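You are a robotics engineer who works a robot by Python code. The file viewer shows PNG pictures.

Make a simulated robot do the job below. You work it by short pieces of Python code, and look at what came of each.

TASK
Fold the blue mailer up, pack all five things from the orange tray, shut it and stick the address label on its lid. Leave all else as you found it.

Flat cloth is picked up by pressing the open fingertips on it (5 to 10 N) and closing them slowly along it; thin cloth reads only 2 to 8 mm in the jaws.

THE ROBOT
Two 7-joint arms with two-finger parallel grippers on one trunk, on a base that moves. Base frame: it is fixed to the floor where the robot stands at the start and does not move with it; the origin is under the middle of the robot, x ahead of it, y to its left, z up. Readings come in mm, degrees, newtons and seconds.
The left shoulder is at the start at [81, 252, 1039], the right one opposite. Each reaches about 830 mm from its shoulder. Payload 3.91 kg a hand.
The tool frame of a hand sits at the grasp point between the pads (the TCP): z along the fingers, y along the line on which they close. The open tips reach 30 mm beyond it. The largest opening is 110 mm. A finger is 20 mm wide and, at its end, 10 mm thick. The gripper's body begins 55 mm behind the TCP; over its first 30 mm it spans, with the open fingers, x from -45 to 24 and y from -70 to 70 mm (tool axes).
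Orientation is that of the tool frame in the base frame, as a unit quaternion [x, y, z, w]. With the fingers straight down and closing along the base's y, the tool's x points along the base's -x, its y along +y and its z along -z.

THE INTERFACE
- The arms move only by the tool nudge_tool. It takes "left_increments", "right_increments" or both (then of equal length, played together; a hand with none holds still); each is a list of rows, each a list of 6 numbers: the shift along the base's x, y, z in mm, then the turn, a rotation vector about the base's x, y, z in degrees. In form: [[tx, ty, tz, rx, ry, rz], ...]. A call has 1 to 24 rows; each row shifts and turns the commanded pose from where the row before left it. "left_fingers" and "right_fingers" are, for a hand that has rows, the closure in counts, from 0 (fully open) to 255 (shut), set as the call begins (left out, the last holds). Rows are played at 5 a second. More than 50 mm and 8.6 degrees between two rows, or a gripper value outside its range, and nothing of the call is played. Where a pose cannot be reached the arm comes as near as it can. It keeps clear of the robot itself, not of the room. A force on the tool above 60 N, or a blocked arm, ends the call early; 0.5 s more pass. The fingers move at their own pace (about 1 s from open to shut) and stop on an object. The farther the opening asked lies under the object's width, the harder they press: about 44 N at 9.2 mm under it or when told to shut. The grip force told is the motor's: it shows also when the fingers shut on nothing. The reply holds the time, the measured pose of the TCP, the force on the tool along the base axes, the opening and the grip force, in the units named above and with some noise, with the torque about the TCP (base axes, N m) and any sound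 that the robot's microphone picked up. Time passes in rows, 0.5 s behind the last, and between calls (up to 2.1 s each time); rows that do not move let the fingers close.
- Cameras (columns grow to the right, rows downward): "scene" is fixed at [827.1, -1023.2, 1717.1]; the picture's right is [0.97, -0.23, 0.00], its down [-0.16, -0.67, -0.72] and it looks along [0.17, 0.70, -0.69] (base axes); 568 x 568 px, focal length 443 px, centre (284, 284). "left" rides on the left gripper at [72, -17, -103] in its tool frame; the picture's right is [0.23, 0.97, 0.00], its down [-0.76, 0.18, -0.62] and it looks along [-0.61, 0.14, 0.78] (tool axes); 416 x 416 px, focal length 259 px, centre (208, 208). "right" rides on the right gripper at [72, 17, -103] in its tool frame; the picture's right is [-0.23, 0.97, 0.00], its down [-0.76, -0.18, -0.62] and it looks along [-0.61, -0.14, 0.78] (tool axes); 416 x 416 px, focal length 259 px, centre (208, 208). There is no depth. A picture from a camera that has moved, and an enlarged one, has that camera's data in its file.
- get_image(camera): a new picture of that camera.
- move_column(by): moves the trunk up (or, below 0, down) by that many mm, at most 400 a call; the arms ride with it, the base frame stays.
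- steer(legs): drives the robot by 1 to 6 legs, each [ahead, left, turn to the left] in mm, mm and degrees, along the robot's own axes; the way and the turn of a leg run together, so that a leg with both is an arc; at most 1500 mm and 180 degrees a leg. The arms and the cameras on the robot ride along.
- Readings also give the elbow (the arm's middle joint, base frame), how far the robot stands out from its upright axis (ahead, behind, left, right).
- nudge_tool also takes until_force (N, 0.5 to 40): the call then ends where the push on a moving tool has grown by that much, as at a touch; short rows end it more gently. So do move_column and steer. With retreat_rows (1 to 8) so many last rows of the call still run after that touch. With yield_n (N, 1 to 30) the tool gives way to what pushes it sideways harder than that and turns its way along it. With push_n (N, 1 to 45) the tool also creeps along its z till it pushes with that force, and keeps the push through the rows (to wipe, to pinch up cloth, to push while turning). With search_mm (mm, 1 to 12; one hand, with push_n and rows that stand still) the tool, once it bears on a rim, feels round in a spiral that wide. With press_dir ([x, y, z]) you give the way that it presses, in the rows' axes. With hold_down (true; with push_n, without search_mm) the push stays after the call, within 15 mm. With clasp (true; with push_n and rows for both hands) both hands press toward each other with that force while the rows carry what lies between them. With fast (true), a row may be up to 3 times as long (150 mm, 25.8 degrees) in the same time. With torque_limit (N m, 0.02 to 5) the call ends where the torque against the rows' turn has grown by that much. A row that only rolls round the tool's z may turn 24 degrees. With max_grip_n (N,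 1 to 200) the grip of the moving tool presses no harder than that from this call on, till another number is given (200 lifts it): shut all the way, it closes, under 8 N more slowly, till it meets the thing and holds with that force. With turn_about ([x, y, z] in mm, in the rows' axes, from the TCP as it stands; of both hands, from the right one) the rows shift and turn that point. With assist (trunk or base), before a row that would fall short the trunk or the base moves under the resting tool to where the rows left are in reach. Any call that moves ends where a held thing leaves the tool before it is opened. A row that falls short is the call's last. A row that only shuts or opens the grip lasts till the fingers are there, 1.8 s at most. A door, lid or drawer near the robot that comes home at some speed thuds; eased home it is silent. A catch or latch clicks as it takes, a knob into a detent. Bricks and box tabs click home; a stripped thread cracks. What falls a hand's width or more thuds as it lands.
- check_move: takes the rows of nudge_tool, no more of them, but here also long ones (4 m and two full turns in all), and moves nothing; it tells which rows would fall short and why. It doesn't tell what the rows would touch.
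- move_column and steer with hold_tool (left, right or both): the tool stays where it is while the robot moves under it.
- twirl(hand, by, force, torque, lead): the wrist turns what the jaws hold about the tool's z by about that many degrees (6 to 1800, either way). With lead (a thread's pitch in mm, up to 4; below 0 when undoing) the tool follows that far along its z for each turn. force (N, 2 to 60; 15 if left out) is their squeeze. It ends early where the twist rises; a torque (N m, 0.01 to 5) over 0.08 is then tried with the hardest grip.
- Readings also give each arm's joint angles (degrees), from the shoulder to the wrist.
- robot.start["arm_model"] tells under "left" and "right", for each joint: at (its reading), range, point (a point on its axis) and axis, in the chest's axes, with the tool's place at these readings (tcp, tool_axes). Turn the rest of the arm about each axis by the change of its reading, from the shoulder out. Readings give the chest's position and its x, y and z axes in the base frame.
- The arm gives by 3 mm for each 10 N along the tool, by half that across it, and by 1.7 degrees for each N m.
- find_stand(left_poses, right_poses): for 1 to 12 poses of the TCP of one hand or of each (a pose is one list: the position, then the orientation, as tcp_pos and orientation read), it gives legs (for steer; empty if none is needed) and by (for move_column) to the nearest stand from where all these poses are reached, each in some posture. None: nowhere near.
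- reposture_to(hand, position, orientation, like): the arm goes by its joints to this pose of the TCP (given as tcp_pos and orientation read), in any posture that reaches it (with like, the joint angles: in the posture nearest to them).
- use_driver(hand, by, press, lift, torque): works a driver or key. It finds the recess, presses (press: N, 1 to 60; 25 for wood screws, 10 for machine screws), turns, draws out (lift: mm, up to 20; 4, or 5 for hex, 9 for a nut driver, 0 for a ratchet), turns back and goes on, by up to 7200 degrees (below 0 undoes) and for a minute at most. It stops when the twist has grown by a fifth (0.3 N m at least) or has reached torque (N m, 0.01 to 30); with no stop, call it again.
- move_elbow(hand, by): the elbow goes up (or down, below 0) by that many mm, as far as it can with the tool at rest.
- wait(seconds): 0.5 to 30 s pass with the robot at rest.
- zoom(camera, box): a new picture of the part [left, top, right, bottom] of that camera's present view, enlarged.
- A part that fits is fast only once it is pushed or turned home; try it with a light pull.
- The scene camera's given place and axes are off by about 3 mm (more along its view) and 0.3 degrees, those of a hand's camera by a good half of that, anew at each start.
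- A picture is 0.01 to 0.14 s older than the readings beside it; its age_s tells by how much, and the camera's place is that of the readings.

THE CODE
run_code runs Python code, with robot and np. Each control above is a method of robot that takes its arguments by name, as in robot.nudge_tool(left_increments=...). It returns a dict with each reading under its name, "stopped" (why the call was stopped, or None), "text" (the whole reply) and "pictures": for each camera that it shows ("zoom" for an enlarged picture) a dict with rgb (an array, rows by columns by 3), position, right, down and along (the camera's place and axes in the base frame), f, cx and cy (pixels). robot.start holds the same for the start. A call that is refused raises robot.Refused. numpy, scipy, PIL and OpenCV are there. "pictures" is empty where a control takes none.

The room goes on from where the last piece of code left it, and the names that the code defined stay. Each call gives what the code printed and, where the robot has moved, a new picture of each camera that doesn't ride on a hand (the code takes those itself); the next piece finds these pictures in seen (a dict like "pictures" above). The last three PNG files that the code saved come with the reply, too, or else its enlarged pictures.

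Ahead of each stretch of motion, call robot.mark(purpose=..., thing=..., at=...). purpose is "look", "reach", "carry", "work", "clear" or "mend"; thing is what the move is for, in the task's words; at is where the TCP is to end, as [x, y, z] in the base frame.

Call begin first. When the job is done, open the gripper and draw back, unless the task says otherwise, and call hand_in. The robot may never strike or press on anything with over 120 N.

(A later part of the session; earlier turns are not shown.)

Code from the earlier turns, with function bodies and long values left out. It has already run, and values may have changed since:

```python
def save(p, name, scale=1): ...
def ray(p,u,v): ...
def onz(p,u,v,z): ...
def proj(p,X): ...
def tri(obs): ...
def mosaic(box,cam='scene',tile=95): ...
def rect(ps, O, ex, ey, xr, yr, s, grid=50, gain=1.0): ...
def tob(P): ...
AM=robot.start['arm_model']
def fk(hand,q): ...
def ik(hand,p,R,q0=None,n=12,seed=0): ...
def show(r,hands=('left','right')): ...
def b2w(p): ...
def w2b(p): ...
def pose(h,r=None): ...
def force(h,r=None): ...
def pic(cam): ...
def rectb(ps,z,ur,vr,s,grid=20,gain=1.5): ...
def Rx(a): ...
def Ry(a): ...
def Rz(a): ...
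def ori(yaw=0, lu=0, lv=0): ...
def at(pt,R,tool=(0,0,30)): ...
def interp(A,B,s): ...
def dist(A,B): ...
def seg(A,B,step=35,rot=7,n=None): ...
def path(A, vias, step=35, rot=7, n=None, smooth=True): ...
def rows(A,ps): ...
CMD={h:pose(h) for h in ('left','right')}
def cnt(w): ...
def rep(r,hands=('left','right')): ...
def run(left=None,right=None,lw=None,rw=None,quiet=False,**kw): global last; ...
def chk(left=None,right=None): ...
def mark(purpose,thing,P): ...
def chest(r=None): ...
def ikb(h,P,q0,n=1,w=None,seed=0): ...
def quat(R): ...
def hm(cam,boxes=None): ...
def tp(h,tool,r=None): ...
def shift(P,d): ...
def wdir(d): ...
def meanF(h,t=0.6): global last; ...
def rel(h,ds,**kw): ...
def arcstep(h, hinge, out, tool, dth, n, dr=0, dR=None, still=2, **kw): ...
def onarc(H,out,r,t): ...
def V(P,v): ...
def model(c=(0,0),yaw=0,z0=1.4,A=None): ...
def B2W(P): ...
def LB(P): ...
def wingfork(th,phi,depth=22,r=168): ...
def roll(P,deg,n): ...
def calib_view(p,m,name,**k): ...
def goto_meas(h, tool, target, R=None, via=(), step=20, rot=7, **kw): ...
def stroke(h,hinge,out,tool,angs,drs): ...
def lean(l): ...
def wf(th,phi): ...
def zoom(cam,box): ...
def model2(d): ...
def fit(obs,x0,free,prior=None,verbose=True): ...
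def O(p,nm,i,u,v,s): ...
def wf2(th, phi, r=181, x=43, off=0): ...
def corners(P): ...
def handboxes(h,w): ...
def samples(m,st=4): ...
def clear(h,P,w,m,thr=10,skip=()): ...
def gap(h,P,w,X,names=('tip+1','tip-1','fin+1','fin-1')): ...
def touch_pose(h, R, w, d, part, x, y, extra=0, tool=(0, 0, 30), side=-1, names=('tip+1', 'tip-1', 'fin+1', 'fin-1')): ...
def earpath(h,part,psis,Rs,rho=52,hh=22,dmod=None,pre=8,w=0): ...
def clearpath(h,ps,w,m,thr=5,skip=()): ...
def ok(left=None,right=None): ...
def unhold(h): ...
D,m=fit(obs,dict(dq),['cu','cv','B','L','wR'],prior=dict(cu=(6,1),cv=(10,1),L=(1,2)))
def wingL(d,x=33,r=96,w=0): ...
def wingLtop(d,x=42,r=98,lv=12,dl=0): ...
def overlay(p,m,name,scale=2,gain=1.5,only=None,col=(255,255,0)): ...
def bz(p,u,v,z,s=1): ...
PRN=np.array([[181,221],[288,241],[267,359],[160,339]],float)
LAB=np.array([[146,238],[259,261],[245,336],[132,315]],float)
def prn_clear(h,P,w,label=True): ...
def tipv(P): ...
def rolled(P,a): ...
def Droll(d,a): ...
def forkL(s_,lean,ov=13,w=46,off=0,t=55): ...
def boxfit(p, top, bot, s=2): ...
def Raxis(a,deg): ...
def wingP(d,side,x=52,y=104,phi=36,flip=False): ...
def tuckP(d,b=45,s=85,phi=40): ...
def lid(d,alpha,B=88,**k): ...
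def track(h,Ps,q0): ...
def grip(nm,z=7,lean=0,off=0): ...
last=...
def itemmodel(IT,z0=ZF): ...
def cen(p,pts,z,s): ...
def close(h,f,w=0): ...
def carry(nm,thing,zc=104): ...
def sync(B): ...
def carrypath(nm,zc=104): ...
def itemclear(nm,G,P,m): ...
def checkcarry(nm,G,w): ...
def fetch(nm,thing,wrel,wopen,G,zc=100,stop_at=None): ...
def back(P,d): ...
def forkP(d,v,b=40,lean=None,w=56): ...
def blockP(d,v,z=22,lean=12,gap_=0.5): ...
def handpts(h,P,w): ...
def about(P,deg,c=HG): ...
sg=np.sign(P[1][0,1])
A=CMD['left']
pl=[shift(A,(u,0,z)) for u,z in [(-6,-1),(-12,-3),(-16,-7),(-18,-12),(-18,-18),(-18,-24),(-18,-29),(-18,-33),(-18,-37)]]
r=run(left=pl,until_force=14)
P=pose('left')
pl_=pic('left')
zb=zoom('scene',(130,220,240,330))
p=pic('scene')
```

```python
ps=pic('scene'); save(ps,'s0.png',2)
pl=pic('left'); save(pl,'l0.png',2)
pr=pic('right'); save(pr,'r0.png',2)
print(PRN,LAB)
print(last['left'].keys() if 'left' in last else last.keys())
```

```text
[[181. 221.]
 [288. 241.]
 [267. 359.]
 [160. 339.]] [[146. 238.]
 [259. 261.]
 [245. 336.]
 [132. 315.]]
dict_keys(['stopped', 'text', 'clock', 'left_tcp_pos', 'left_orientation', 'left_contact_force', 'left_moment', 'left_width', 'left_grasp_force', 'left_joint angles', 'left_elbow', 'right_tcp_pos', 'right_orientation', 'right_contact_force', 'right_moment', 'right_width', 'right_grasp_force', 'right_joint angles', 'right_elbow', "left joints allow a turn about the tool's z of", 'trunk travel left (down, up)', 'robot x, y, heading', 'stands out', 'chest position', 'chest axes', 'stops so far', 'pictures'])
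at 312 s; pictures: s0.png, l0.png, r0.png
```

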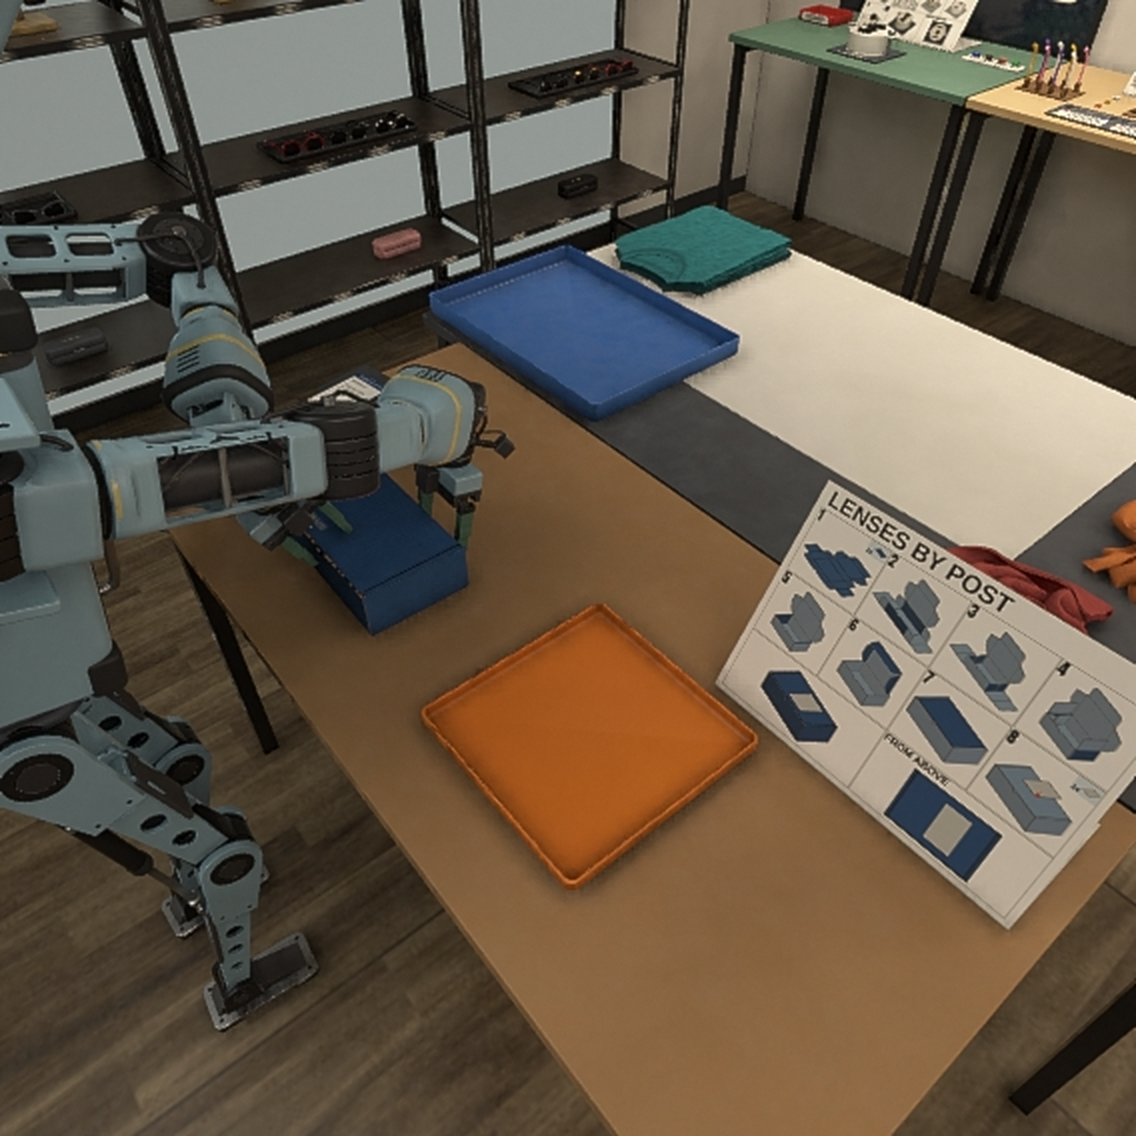

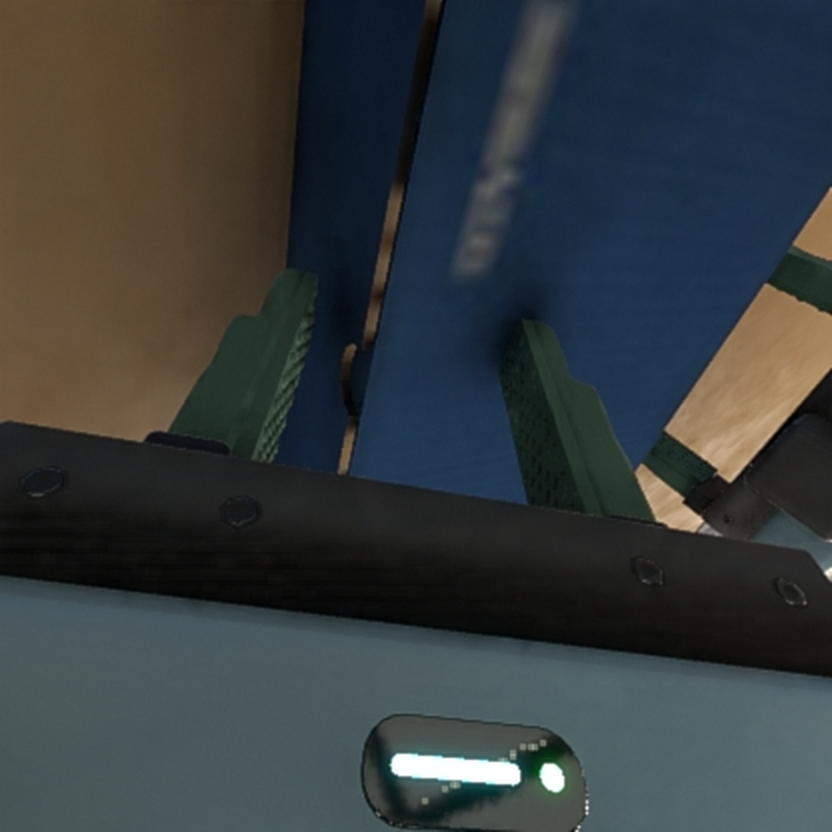

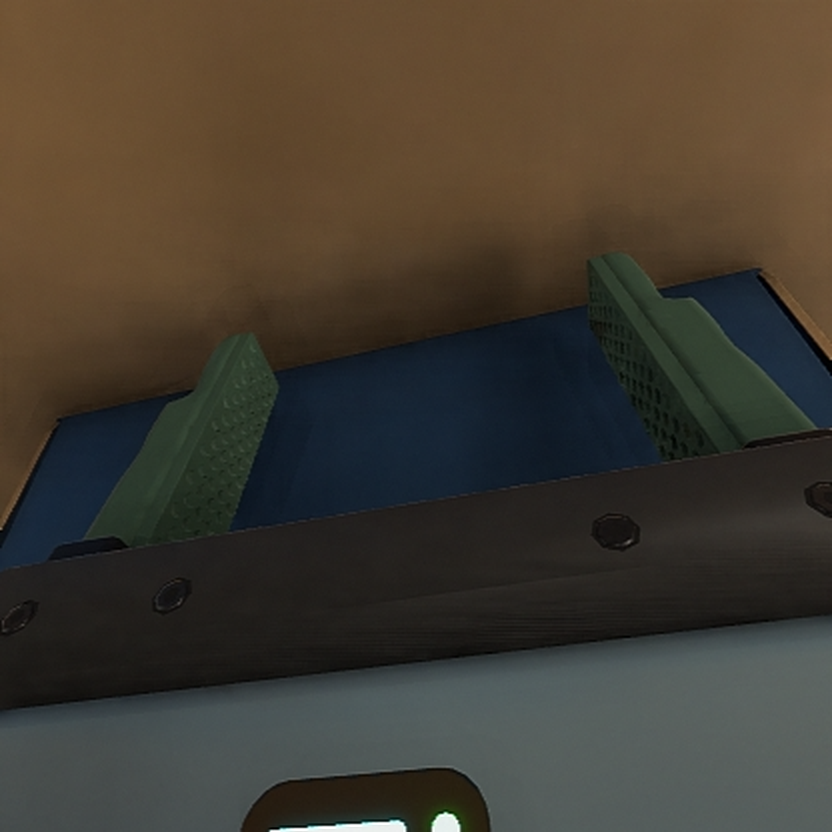

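```python
z1=zoom('scene',[430,330,560,460]); save(z1,'z1.png',2)
z2=zoom('scene',[130,215,250,335]); save(z2,'z2.png',2)
z3=zoom('scene',[365,310,445,390]); save(z3,'z3.png',1.5)
print(last['text'])
```

```text
clock: 311.9
left_tcp_pos: [697.3, -41.2, 892.2]
left_orientation: [0.528, 0.819, 0.188, 0.121]
left_contact_force: [-0.3, -0.9, 2.0]
left_moment: [0.07, -0.04, -0.03]
left_width: 56.4
left_grasp_force: 0.4
left_joint angles: [90.8, 1.4, -117.2, 107.4, 48.3, -78.2, 29.3]
left_elbow: [579.6, 203.3, 1191.6]
right_tcp_pos: [875.8, 7.2, 849.0]
right_orientation: [0.973, 0.208, -0.102, 0.021]
right_contact_force: [0.5, 0.1, 0.2]
right_moment: [-0.01, 0.0, -0.02]
right_width: 90.4
right_grasp_force: 0.1
right_joint angles: [83.3, -0.3, -108.0, 37.3, 102.3, -76.2, -143.2]
right_elbow: [759.3, -217.1, 1155.5]
left joints allow a turn about the tool's z of: [120.0, -210.0]
trunk travel left (down, up): [-506.0, 8.0]
robot x, y, heading: [368.5, -146.4, 24.3]
stands out: [648.0, 280.0, 319.0, 314.0]
chest position: [360.1, -153.5, 1256.2]
chest axes: [[0.9008, 0.4047, -0.1574], [-0.4097, 0.9122, 0.0001], [0.1436, 0.0644, 0.9875]]
stops so far: 1, the hardest at 63 N
at 312 s; pictures: z1.png, z2.png, z3.png
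```

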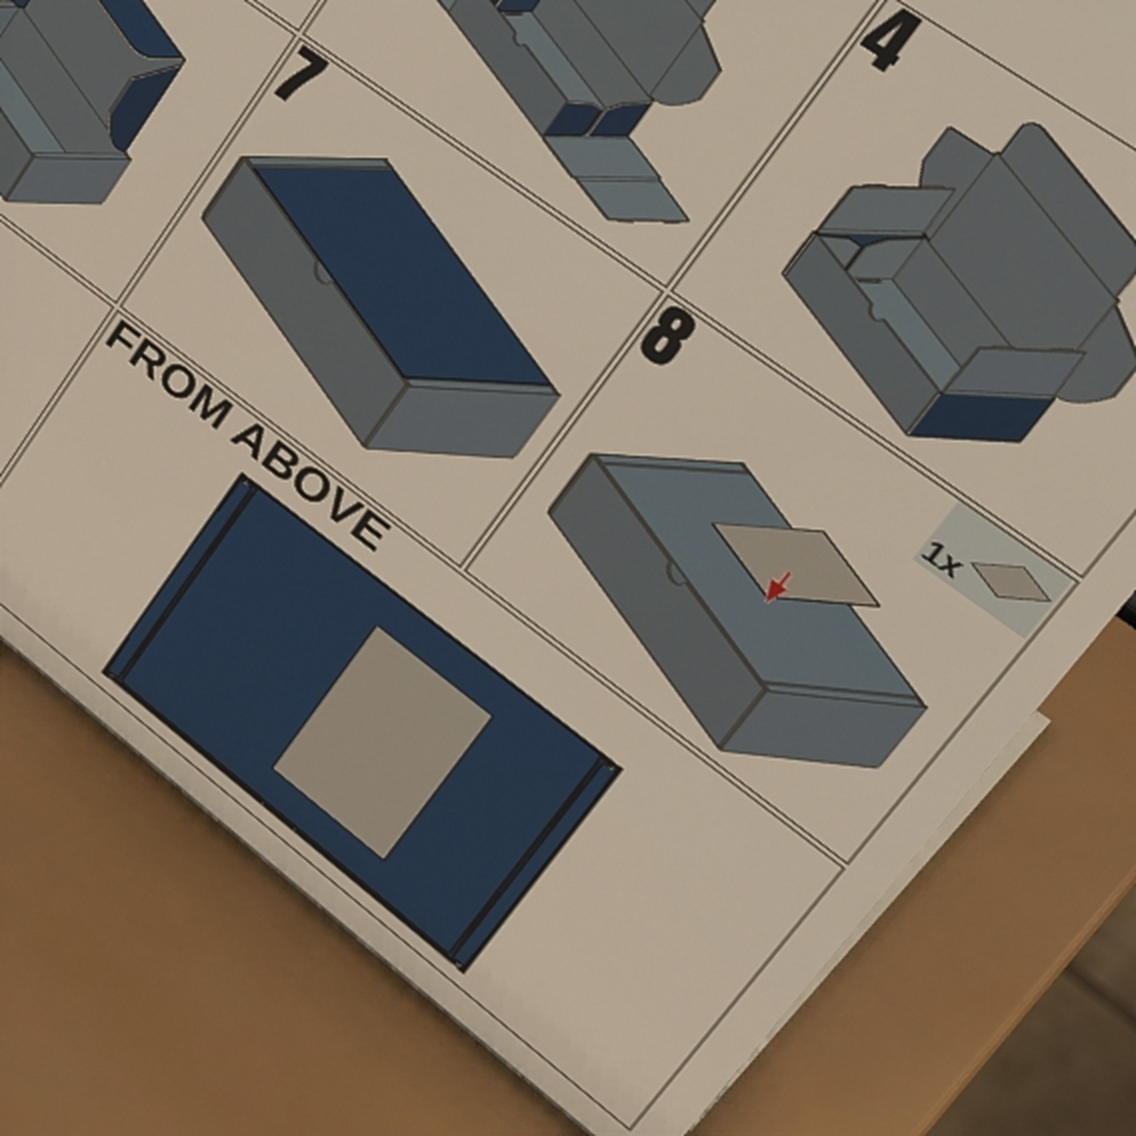

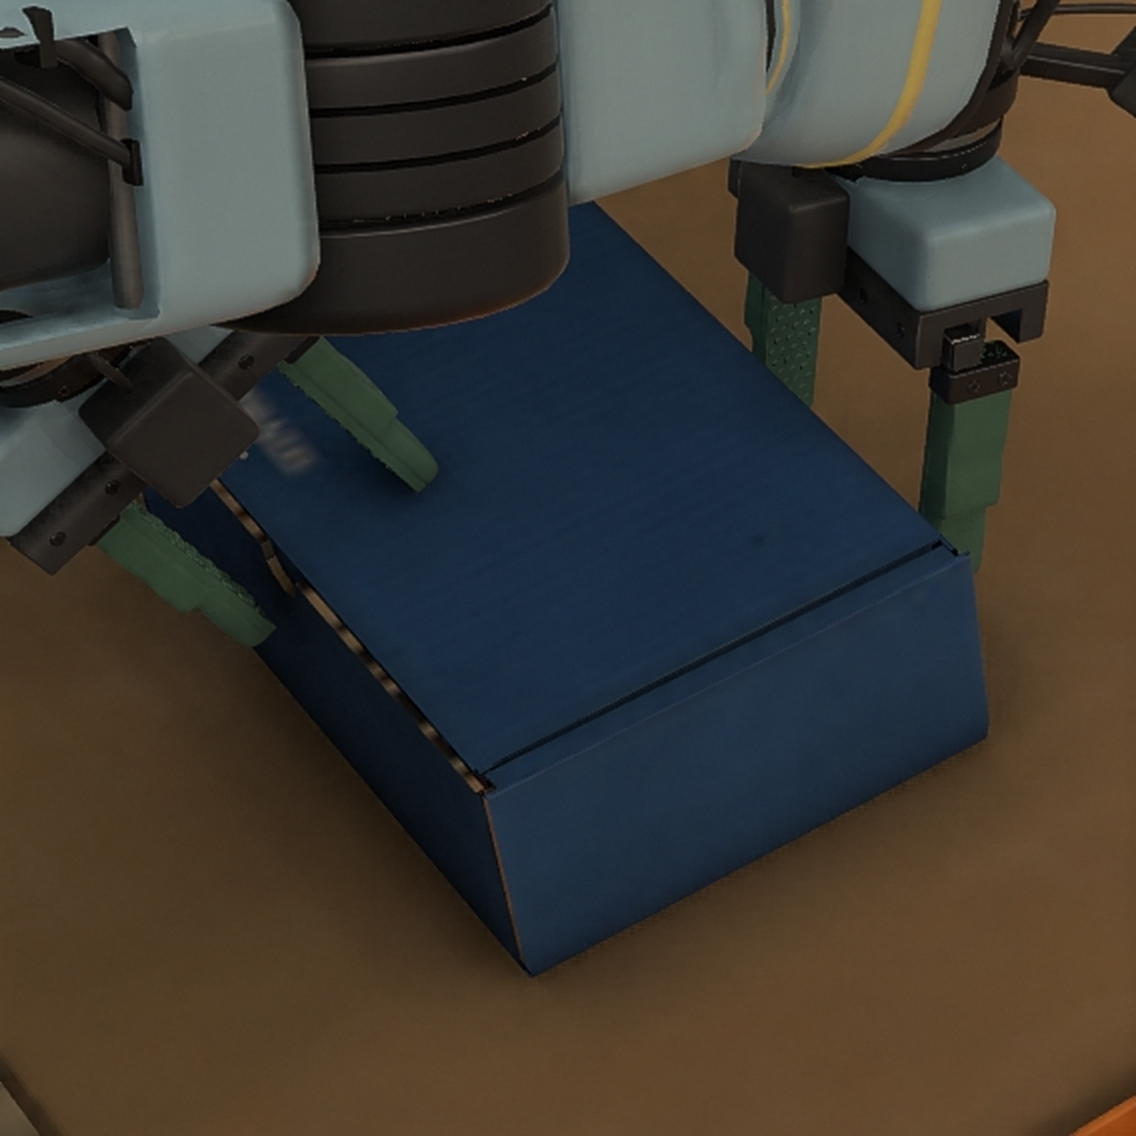

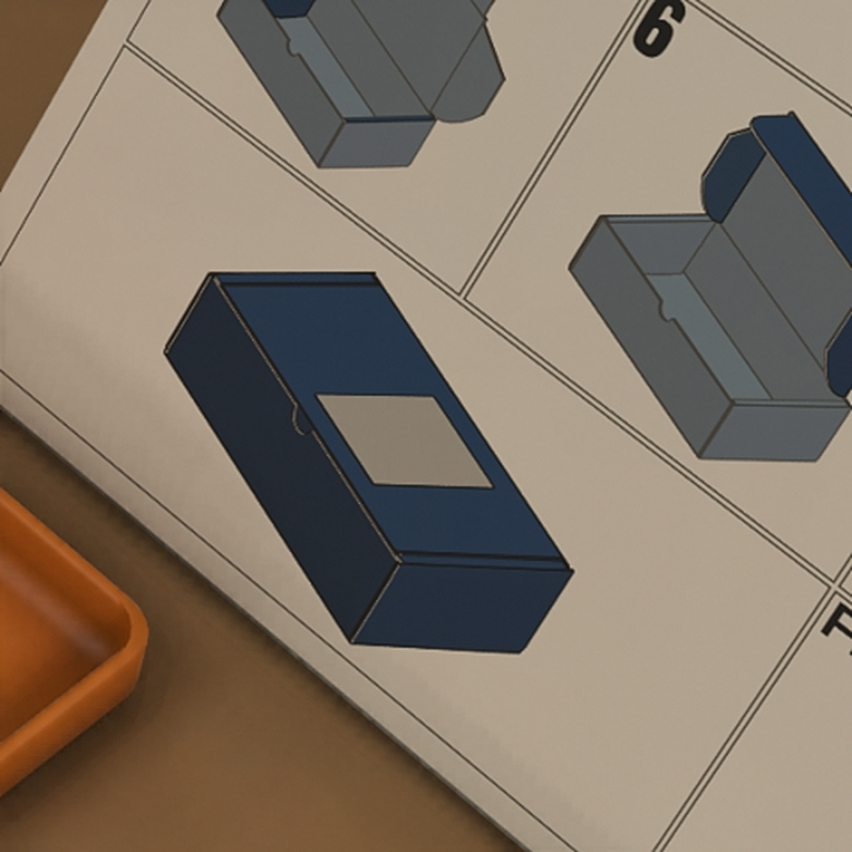

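```python
import cv2
print({k:(round(v,1)) for k,v in D.items()})
D2=dict(D); D2.update(cu=62,cv=-46,yaw=0,B=90,L=90,T=90,wL=88,wR=88,F=89)
m=model2(D2)
for k,(P,fr) in m.items(): print(k,P.min(0).round(1),P.max(0).round(1))
obs=[O(z2,'sR',0,533,975,2),O(z2,'sR',1,487,795,2),O(z2,'sR',2,970,556,2),O(z2,'sR',3,988,735,2)]
D2,m=fit(obs,D2,['cu','cv','yaw'])
overlay(z2,m,'o1.png',2,1.5); overlay(pl,m,'o2.png',2,1.5); overlay(pr,m,'o3.png',2,1.5)
src=np.float32([(244,475),(621,768),(463,971),(103,672)]); 
H=cv2.getPerspectiveTransform(src,np.float32([(1,1),(1,-1),(-1,-1),(-1,1)]))
L=cv2.perspectiveTransform(np.float32([[(377,626),(492,716),(385,859),(273,768)]]),H)[0]
print(L,L.mean(0))
```

```text
{'cu': 66, 'cv': -44, 'yaw': 0.0, 'z0': 1.4, 'F': 89, 'B': 91.5, 'L': 47.0, 'wR': 94, 'eFL': 90, 'eFR': 90, 'eBR': 90, 'roll': 0, 'pitch': 0, 'sR': 90, 'tR': 90, 'iR': 90, 'eBL': 90, 'sL': 90, 'tL': 90, 'iL': 90, 'wL': 92, 'T': 35}
floor [ -17.5 -170.     1.4] [141.5  78.    1.4]
slot-1-1 [   3.  -165.7    1.4] [  36.  -161.     1.4]
slot-11 [ 3.  69.   1.4] [36.  73.7  1.4]
slot1-1 [  88.  -165.7    1.4] [ 121.  -161.     1.4]
slot11 [88.  69.   1.4] [121.   73.7   1.4]
F [ -18.8 -168.     1.4] [-17.5  76.   77.4]
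eFL [-18.8  75.5   4.9] [57.4 75.5 74.9]
eFR [ -18.8 -167.5    4.9] [  57.4 -167.5   74.9]
B [ 141.5 -168.     1.4] [141.5  76.   77.4]
eBL [66.5 75.5  4.9] [141.5  75.5  74.9]
eBR [  66.5 -167.5    4.9] [ 141.5 -167.5   74.9]
L [ -14.5 -159.    77.4] [141.5  67.   77.4]
T [ -14.5 -155.     7.4] [-14.5  63.   77.4]
wL [-7.5 67.  10.4] [139.5  69.3  77.4]
wR [  -7.5 -161.3   10.4] [ 139.5 -159.    77.4]
sL [-19.   78.    1.4] [143.   78.   77.4]
tL [-15.   72.   77.4] [139.   78.   77.4]
iL [-15.   72.   -1.1] [139.   72.   77.4]
sR [ -19.  -170.     1.4] [ 143.  -170.    77.4]
tR [ -15.  -170.    77.4] [ 139.  -164.    77.4]
iR [ -15.  -164.    -1.1] [ 139.  -164.    77.4]
{'cu': 57.5, 'cv': -47.7, 'yaw': 0.9} res [1.  0.2 0.7 0.6]
[[ 0.7024804   0.14536059]
 [ 0.70423716 -0.4627446 ]
 [-0.70730954 -0.46845567]
 [-0.71454394  0.14109604]] [-0.00378399 -0.1611859 ]
at 312 s; pictures: o1.png, o2.png, o3.png
```

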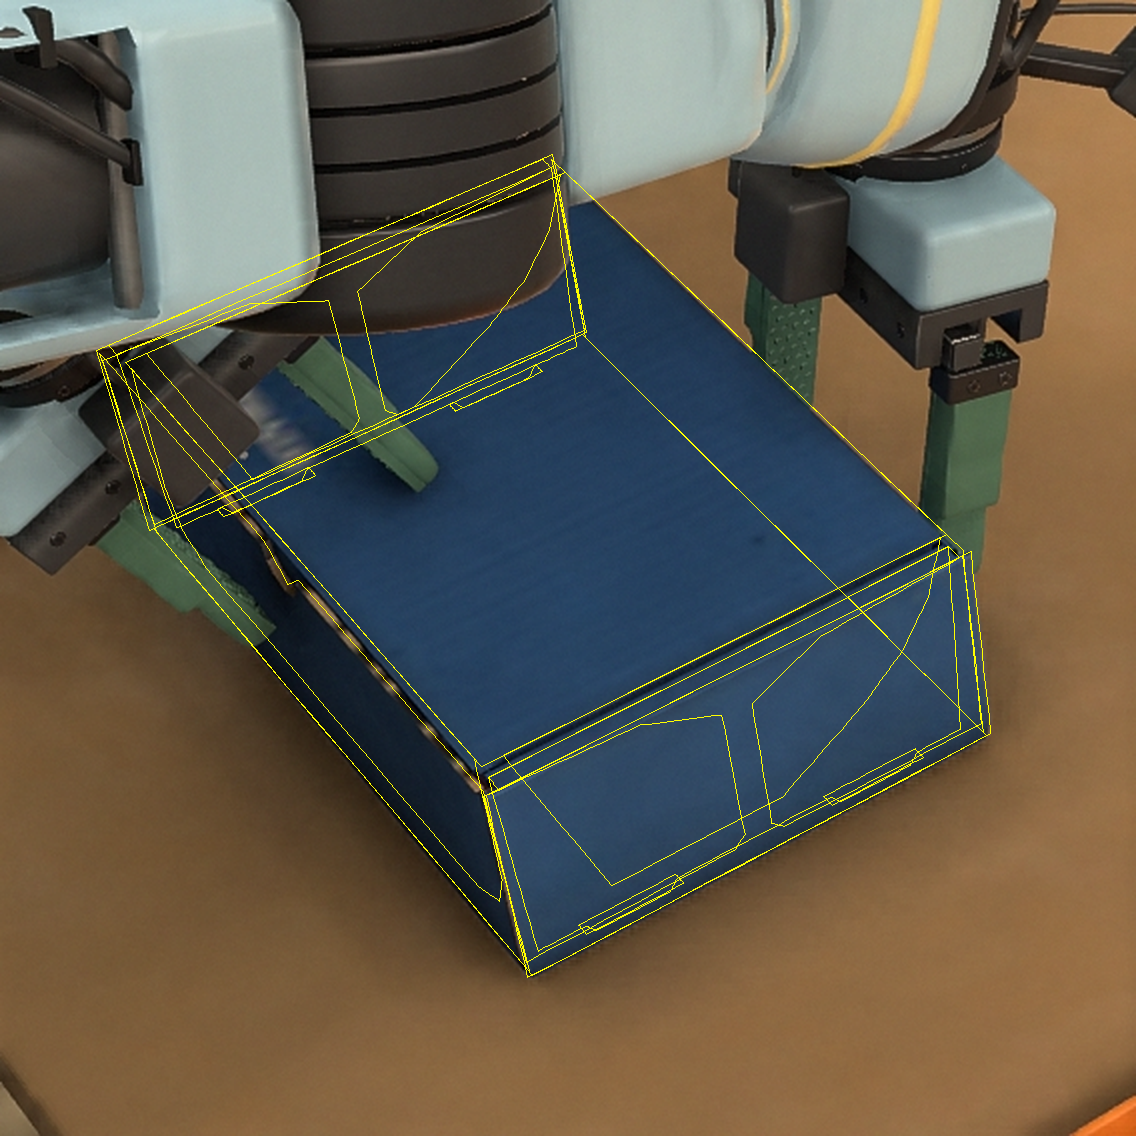

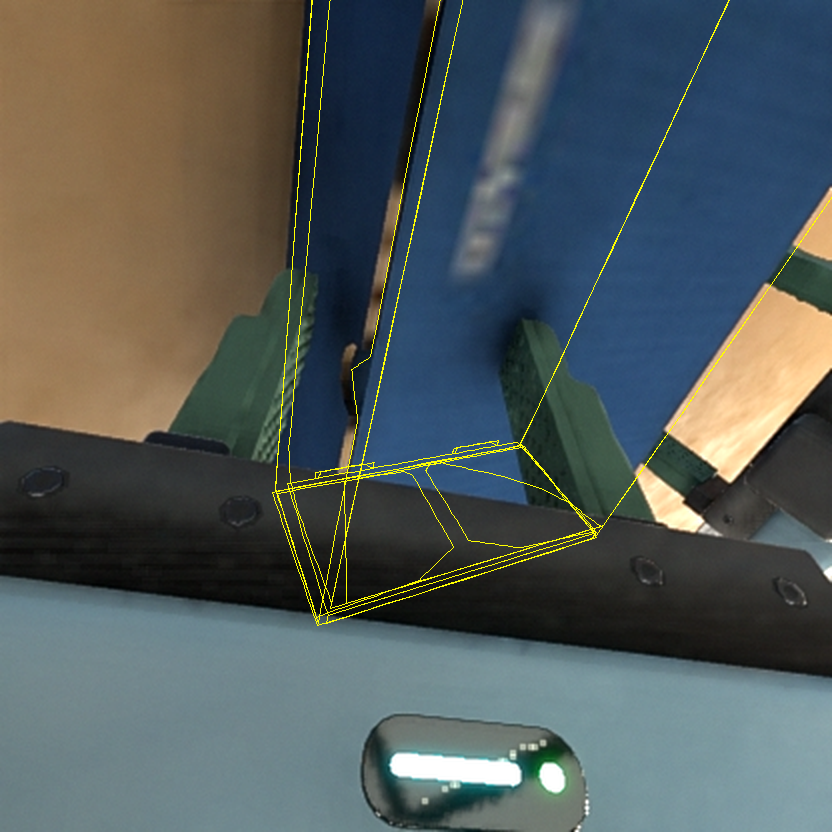

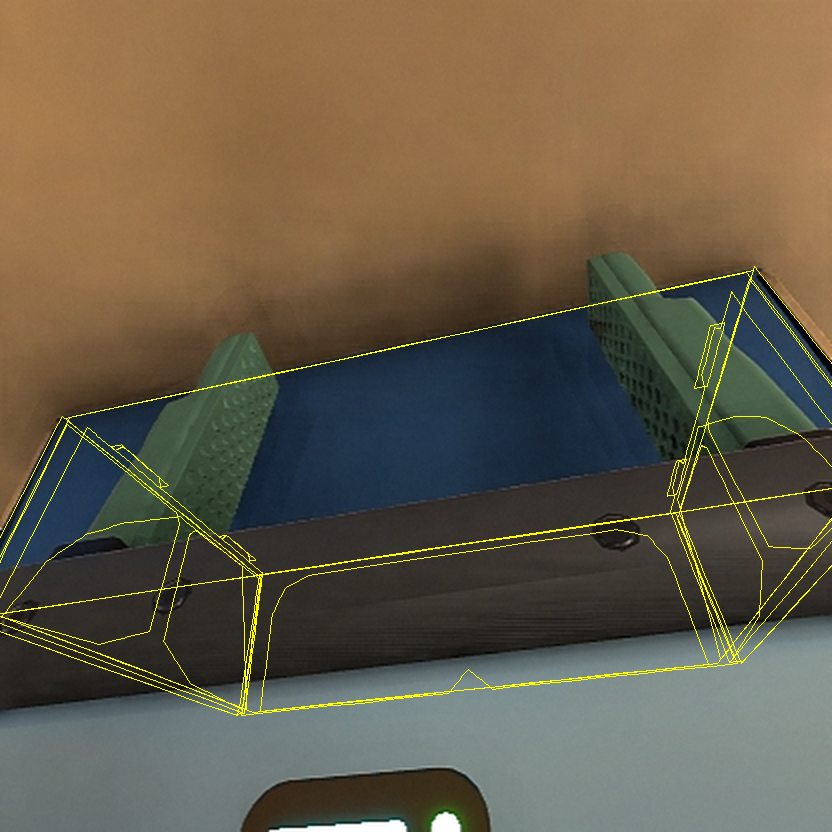

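```python
D=D2; M=m
CAMW=w2b(np.array(ps['position'])); print('cam',CAMW.round())
qL=np.array(last['left_joint angles']); qR=np.array(last['right_joint angles'])
print(AM['left']['range']); print(AM['right']['range'])
def segdist(a,b,c,d):
    A=np.linspace(a,b,40); B=np.linspace(c,d,60)
    return np.linalg.norm(A[:,None]-B[None],axis=2).min()
def armpts(h,q):
    cp,C=chest(); return w2b(fk(h,q)[2]@C.T+cp)
def follow(h,Ps,q0):
    q=np.array(q0,float); A=Ps[0]
    for P in Ps:
        for Q in seg(A,P,60,20): q,e,el,wr=ikb(h,Q,q)[0]
        A=P
    return q,e
print(armpts('right',qR).round())
for nm,P in dict(a=at((110,-200,110),ori(90,0,-25)),b=at((110,-170,110),ori(90,-15,-30)),c=at((120,-120,120),ori(180,0,-25)),d=at((100,-190,110),ori(90,-20,-20)),e=at((100,-68,79),ori(90,0,-15)),f=at((100,-68,79),ori(135,0,0)),g=at((100,-68,79),ori(90,0,0))).items():
    q,e=follow('right',[CMD['right'],shift(CMD['right'],(5,0,90)),P],qR); X=armpts('right',q)
    out=[]
    for T in ((140,276,72),(57,-68,79),(10,-68,90)):
        T=np.array(T,float); out.append(round(min(segdist(X[1],X[3],CAMW,T),segdist(X[3],X[5],CAMW,T),segdist(X[5],P[0]-P[1][:,2]*60,CAMW,T))))
    print(nm,q.round(),round(e,1),X[3].round(),X[5].round(),out)
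```

```text
cam [-304. -986.  917.]
[[-66.0, 170.0], [-23.0, 147.0], [-147.0, 147.0], [2.0, 144.0], [-164.0, 164.0], [-115.0, 115.0], [-172.0, 172.0]]
[[-66.0, 170.0], [-23.0, 147.0], [-147.0, 147.0], [2.0, 144.0], [-164.0, 164.0], [-115.0, 115.0], [-172.0, 172.0]]
[[-353. -183.  453.]
 [-353. -253.  453.]
 [-257. -253.  426.]
 [ -35. -224.  354.]
 [  54. -189.  317.]
 [ 203.  -68.  234.]
 [ 192.  -68.  181.]]
a [ 70.  48. -74.  92.  90. -69. -51.] 0.0 [-133. -480.  343.] [ 110. -293.  309.] [164, 51, 68]
b [ 58.  50. -65. 105.  72. -57. -39.] 0.0 [-167. -492.  310.] [  53. -276.  294.] [147, 36, 60]
c [  75.   38.  -78.   91.   88.  -68. -132.] 0.0 [ -94. -434.  343.] [ 120. -213.  319.] [131, 27, 40]
d [ 62.  53. -70. 113.  59. -61. -28.] 0.0 [-168. -501.  325.] [  25. -261.  304.] [117, 15, 40]
e [ 76.  27. -85.  89.  77. -71. -30.] 0.0 [ -68. -380.  333.] [ 100. -125.  292.] [94, 9, 13]
f [ 84.  19. -95.  85.  77. -79. -67.] 0.0 [ -41. -334.  366.] [100. -68. 299.] [66, 37, 42]
g [ 84.  19. -95.  85.  76. -79. -22.] 0.0 [ -41. -334.  366.] [100. -68. 299.] [66, 36, 41]
at 312 s; pictures: none, as the robot has not moved
```

```python
LY=11.0; ld=np.array([np.cos(np.radians(LY)),np.sin(np.radians(LY)),0]); E0=np.array([139,276.5,72.])
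RG=Rz(LY)@ori(-90,-78,0)
G=at(E0+ld*22,RG); PRE=at(E0-ld*42+np.array([0,0,12]),RG)
A=CMD['left']; print(A[0],tipv(A))
L1=shift(A,(-3,0,55)); L2=at((10,90,140),Rz(5)@ori(-90,-52,0)); L3=at((55,235,105),Rz(LY)@ori(-90,-74,0))
PL=path(A,[L1,L2,L3,PRE],step=35,rot=7)
B=CMD['right']; R1=shift(B,(8,0,95)); W=at((125,-150,140),ori(90,0,-20))
PR=path(B,[R1,W],step=30,rot=7.5)
n=max(len(PL),len(PR)); print(len(PL),len(PR))
PL=path(A,[L1,L2,L3,PRE],n=n); PR=path(B,[R1,W],step=30,rot=7.5,n=n)
for a,b in zip(PL,PR):
    print(tipv(a).round() if False else (a[0]+a[1][:,2]*30).round(),clear('left',a,56,M,12)[:2],prn_clear('left',a,56),'|',(b[0]+b[1][:,2]*30).round(),clear('right',b,90,M,12)[:2],round(gap('left',a,56,handpts('right',b,90),names=list(handboxes('left',56)))))
print(track('left',[A,L1,L2,L3,PRE,G],qL)); print(track('right',[B,R1,W],qR))
print(ok(left=PL,right=PR))
q,e=follow('right',[B,R1,W],qR); X=armpts('right',q)
for T in ((140,276,72),(57,-68,79)):
    T=np.array(T,float); print(round(min(segdist(X[1],X[3],CAMW,T),segdist(X[3],X[5],CAMW,T))))
PLACE=at((22,-68,93),ori(-90,-72,0))
print(track('left',[G,shift(G,(-40,-10,70)),at((30,80,150),ori(-90,-75,0)),shift(PLACE,(0,0,50)),PLACE,shift(PLACE,(-50,0,10))],follow('left',[A,L1,L2,L3,PRE,G],qL)[0]))
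```

```text
[-16.3302323  -35.92831623  90.7       ] [ -3.32906126 -35.86407836  63.66362774]
12 16
[ -5. -36.  88.] [(6.6, 'tip-1', 'F'), (10.9, 'tip-1', 'L')] 288.0 | [161. -66.  48.] [(10.9, 'tip+1', 'B')] 107
[ -6. -33. 113.] [] 289.0 | [163. -66.  76.] [] 111
[ -3. -15. 122.] [] 275.0 | [165. -66. 104.] [] 119
[ -0.   9. 126.] [] 256.0 | [163. -71. 116.] [] 127
[  3.  32. 130.] [] 238.0 | [160. -77. 118.] [] 136
[  6.  55. 134.] [] 222.0 | [156. -84. 120.] [] 151
[  9.  79. 138.] [] 207.0 | [152. -90. 122.] [] 171
[ 14. 102. 137.] [] 189.0 | [149. -96. 124.] [] 193
[ 22. 126. 131.] [] 169.0 | [ 146. -103.  126.] [] 216
[ 29. 149. 125.] [] 150.0 | [ 142. -109.  128.] [] 242
[ 36. 173. 120.] [] 133.0 | [ 139. -116.  130.] [] 265
[ 43. 196. 114.] [] 119.0 | [ 136. -122.  132.] [] 288
[ 50. 219. 109.] [] 106.0 | [ 133. -129.  134.] [] 311
[ 62. 240. 102.] [] 89.0 | [ 130. -136.  136.] [] 328
[ 80. 254.  93.] [] 68.0 | [ 128. -143.  138.] [] 338
[ 98. 268.  84.] [] 50.0 | [ 125. -150.  140.] [] 346
['e0 m27(q6)', 'e0 m28(q2)', 'e0 m6(q6)', 'e0 m20(q4)', 'e0 m30(q4)', 'e0 m42(q4)']
['e0 m22(q2)', 'e0 m26(q6)', 'e0 m42(q6)']
True
123
24
['e0 m42(q4)', 'e0 m24(q4)', 'e0 m17(q4)', 'e0 m20(q2)', 'e0 m21(q2)', 'e0 m21(q2)']
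at 312 s; pictures: scene
```

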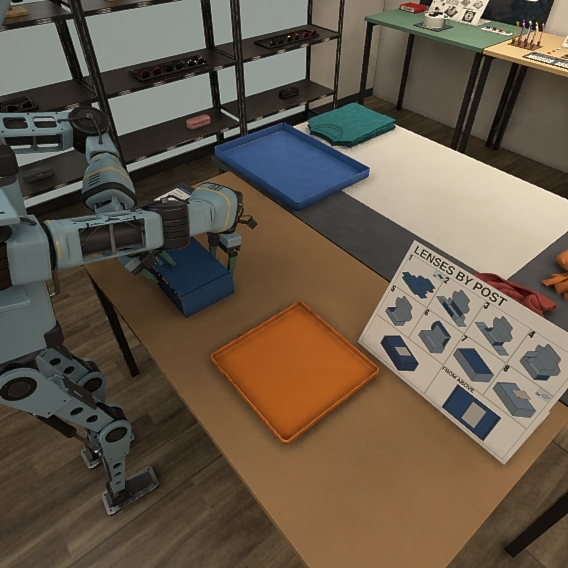

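```python
mark('reach','address label',PRE)
r=run(left=PL,right=PR,lw=36,rw=0)
qL=np.array(last['left_joint angles']); qR=np.array(last['right_joint angles'])
pl=pic('left'); save(pl,'l0.png',2)
pr=pic('right'); save(pr,'r0.png',2)
z2=zoom('scene',[120,160,250,290]); save(z2,'z2.png',2)
```

```text
t=315.7 stopped=None
  left tip [ 95.5 270.   85.7] err [-2.3  1.4  1.7] 0.2 F [-0.6  0.6 -0.1] M [0.03 0.01 0.01] w 35.9 g 0.0 q [83, 38, -138, 114, -23, -98, 46]
  right tip [ 122.1 -151.2  139.4] err [-3.  -1.2 -0.6] 0.4 F [-0.2  0.4 -0.3] M [0.02 0.   0.01] w 0.0 g 0.1 q [100, 39, -109, 92, 104, -56, -43]
  > left joints allow a turn about the tool's z of: [220.0, -150.0]
  > right joints allow a turn about the tool's z of: [230.0, -130.0]
  > stops so far: 1, the hardest at 63 N
at 316 s; pictures: scene, l0.png, r0.png, z2.png
```

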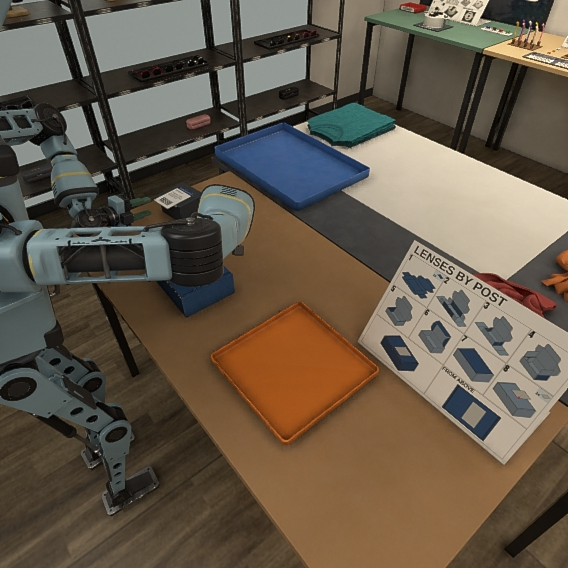

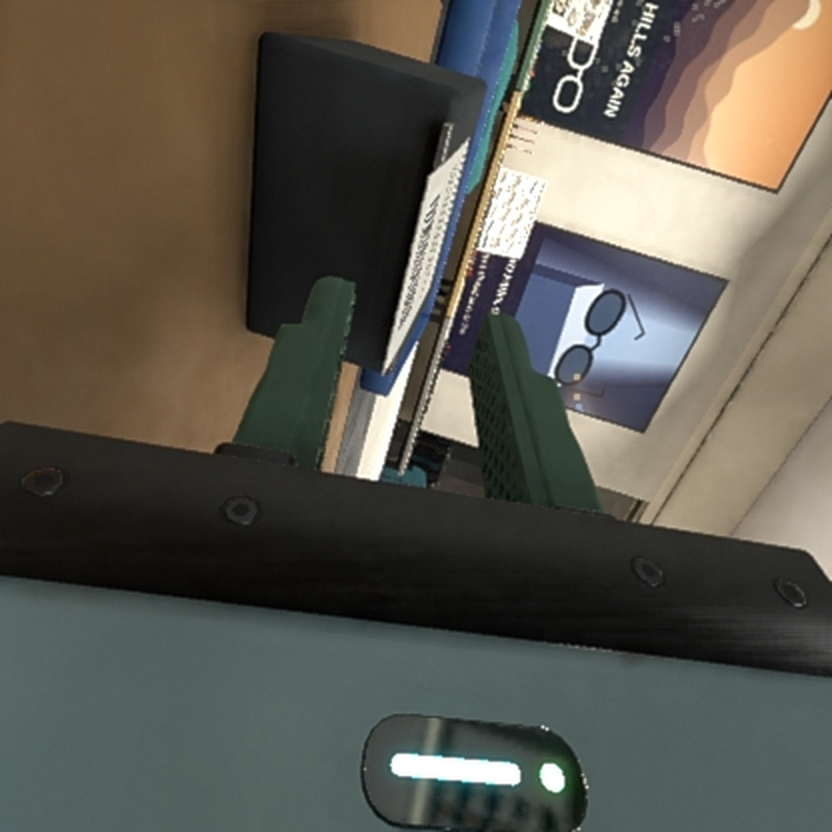

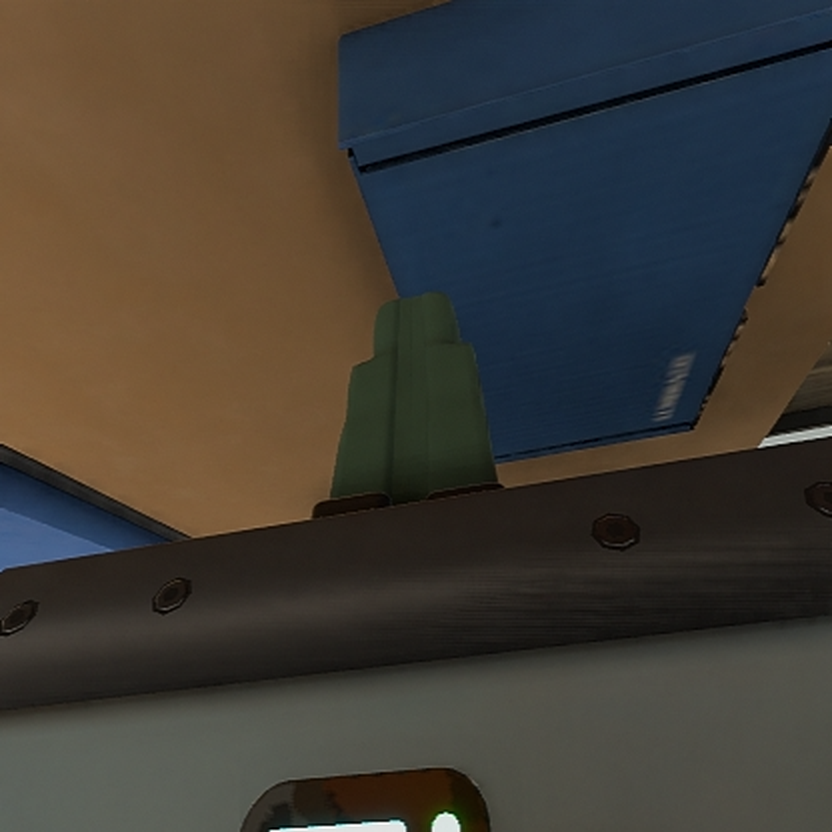

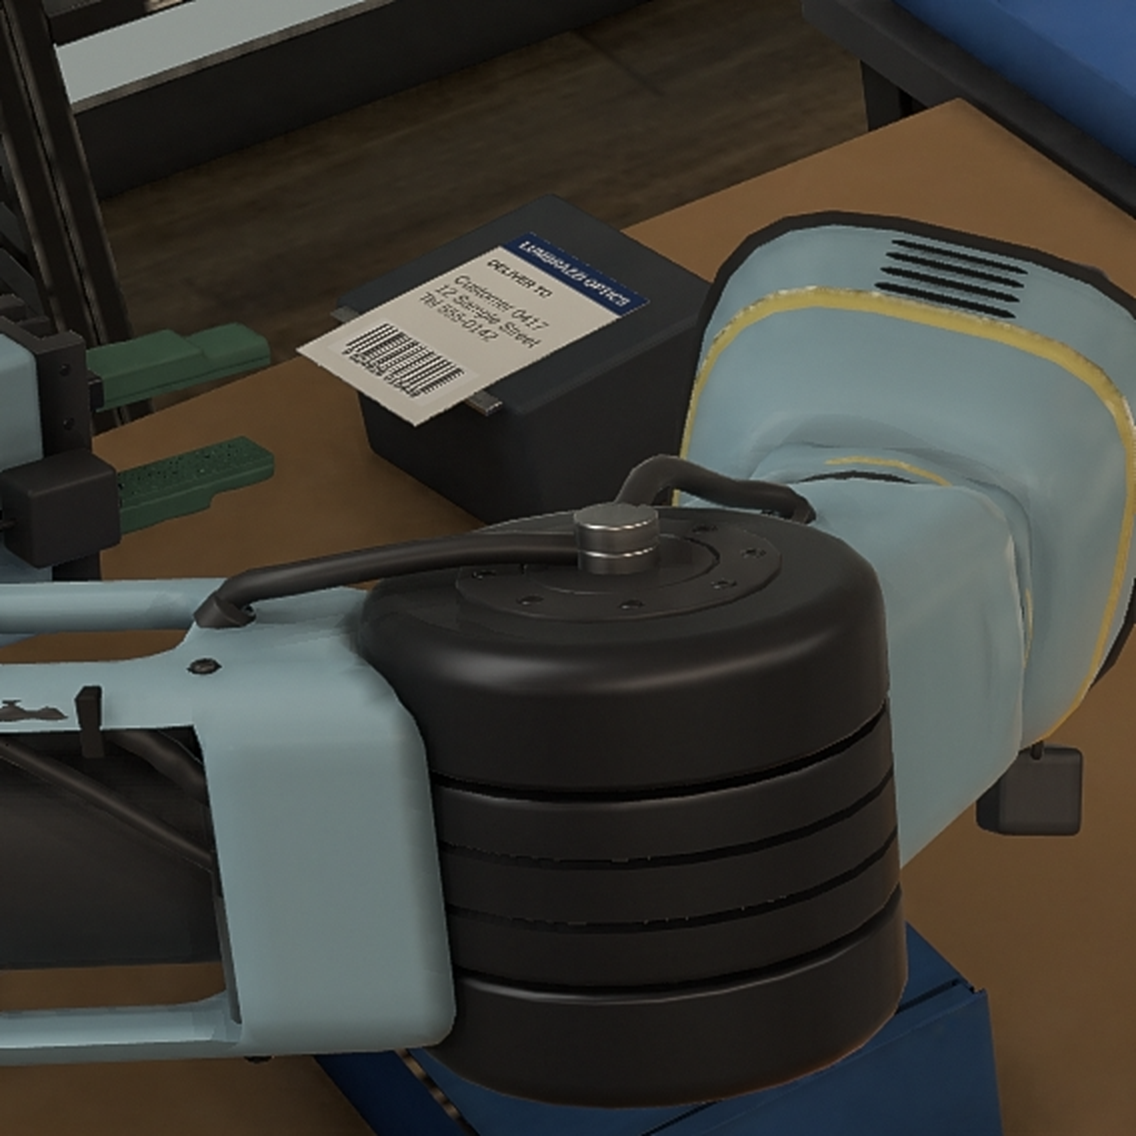

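```python
za=zoom('scene',[145,175,205,235]); save(za,'za.png',2)
zb=zoom('left',[150,50,290,200]); save(zb,'zb.png',2.5)
print(za['rgb'].shape,zb['rgb'].shape)
overlay(pr,M,'o3.png',2,1.5,only=('L','sR','sL','F','tR'))
```

```text
(568, 568, 3) (416, 416, 3)
at 316 s; pictures: za.png, zb.png, o3.png
```

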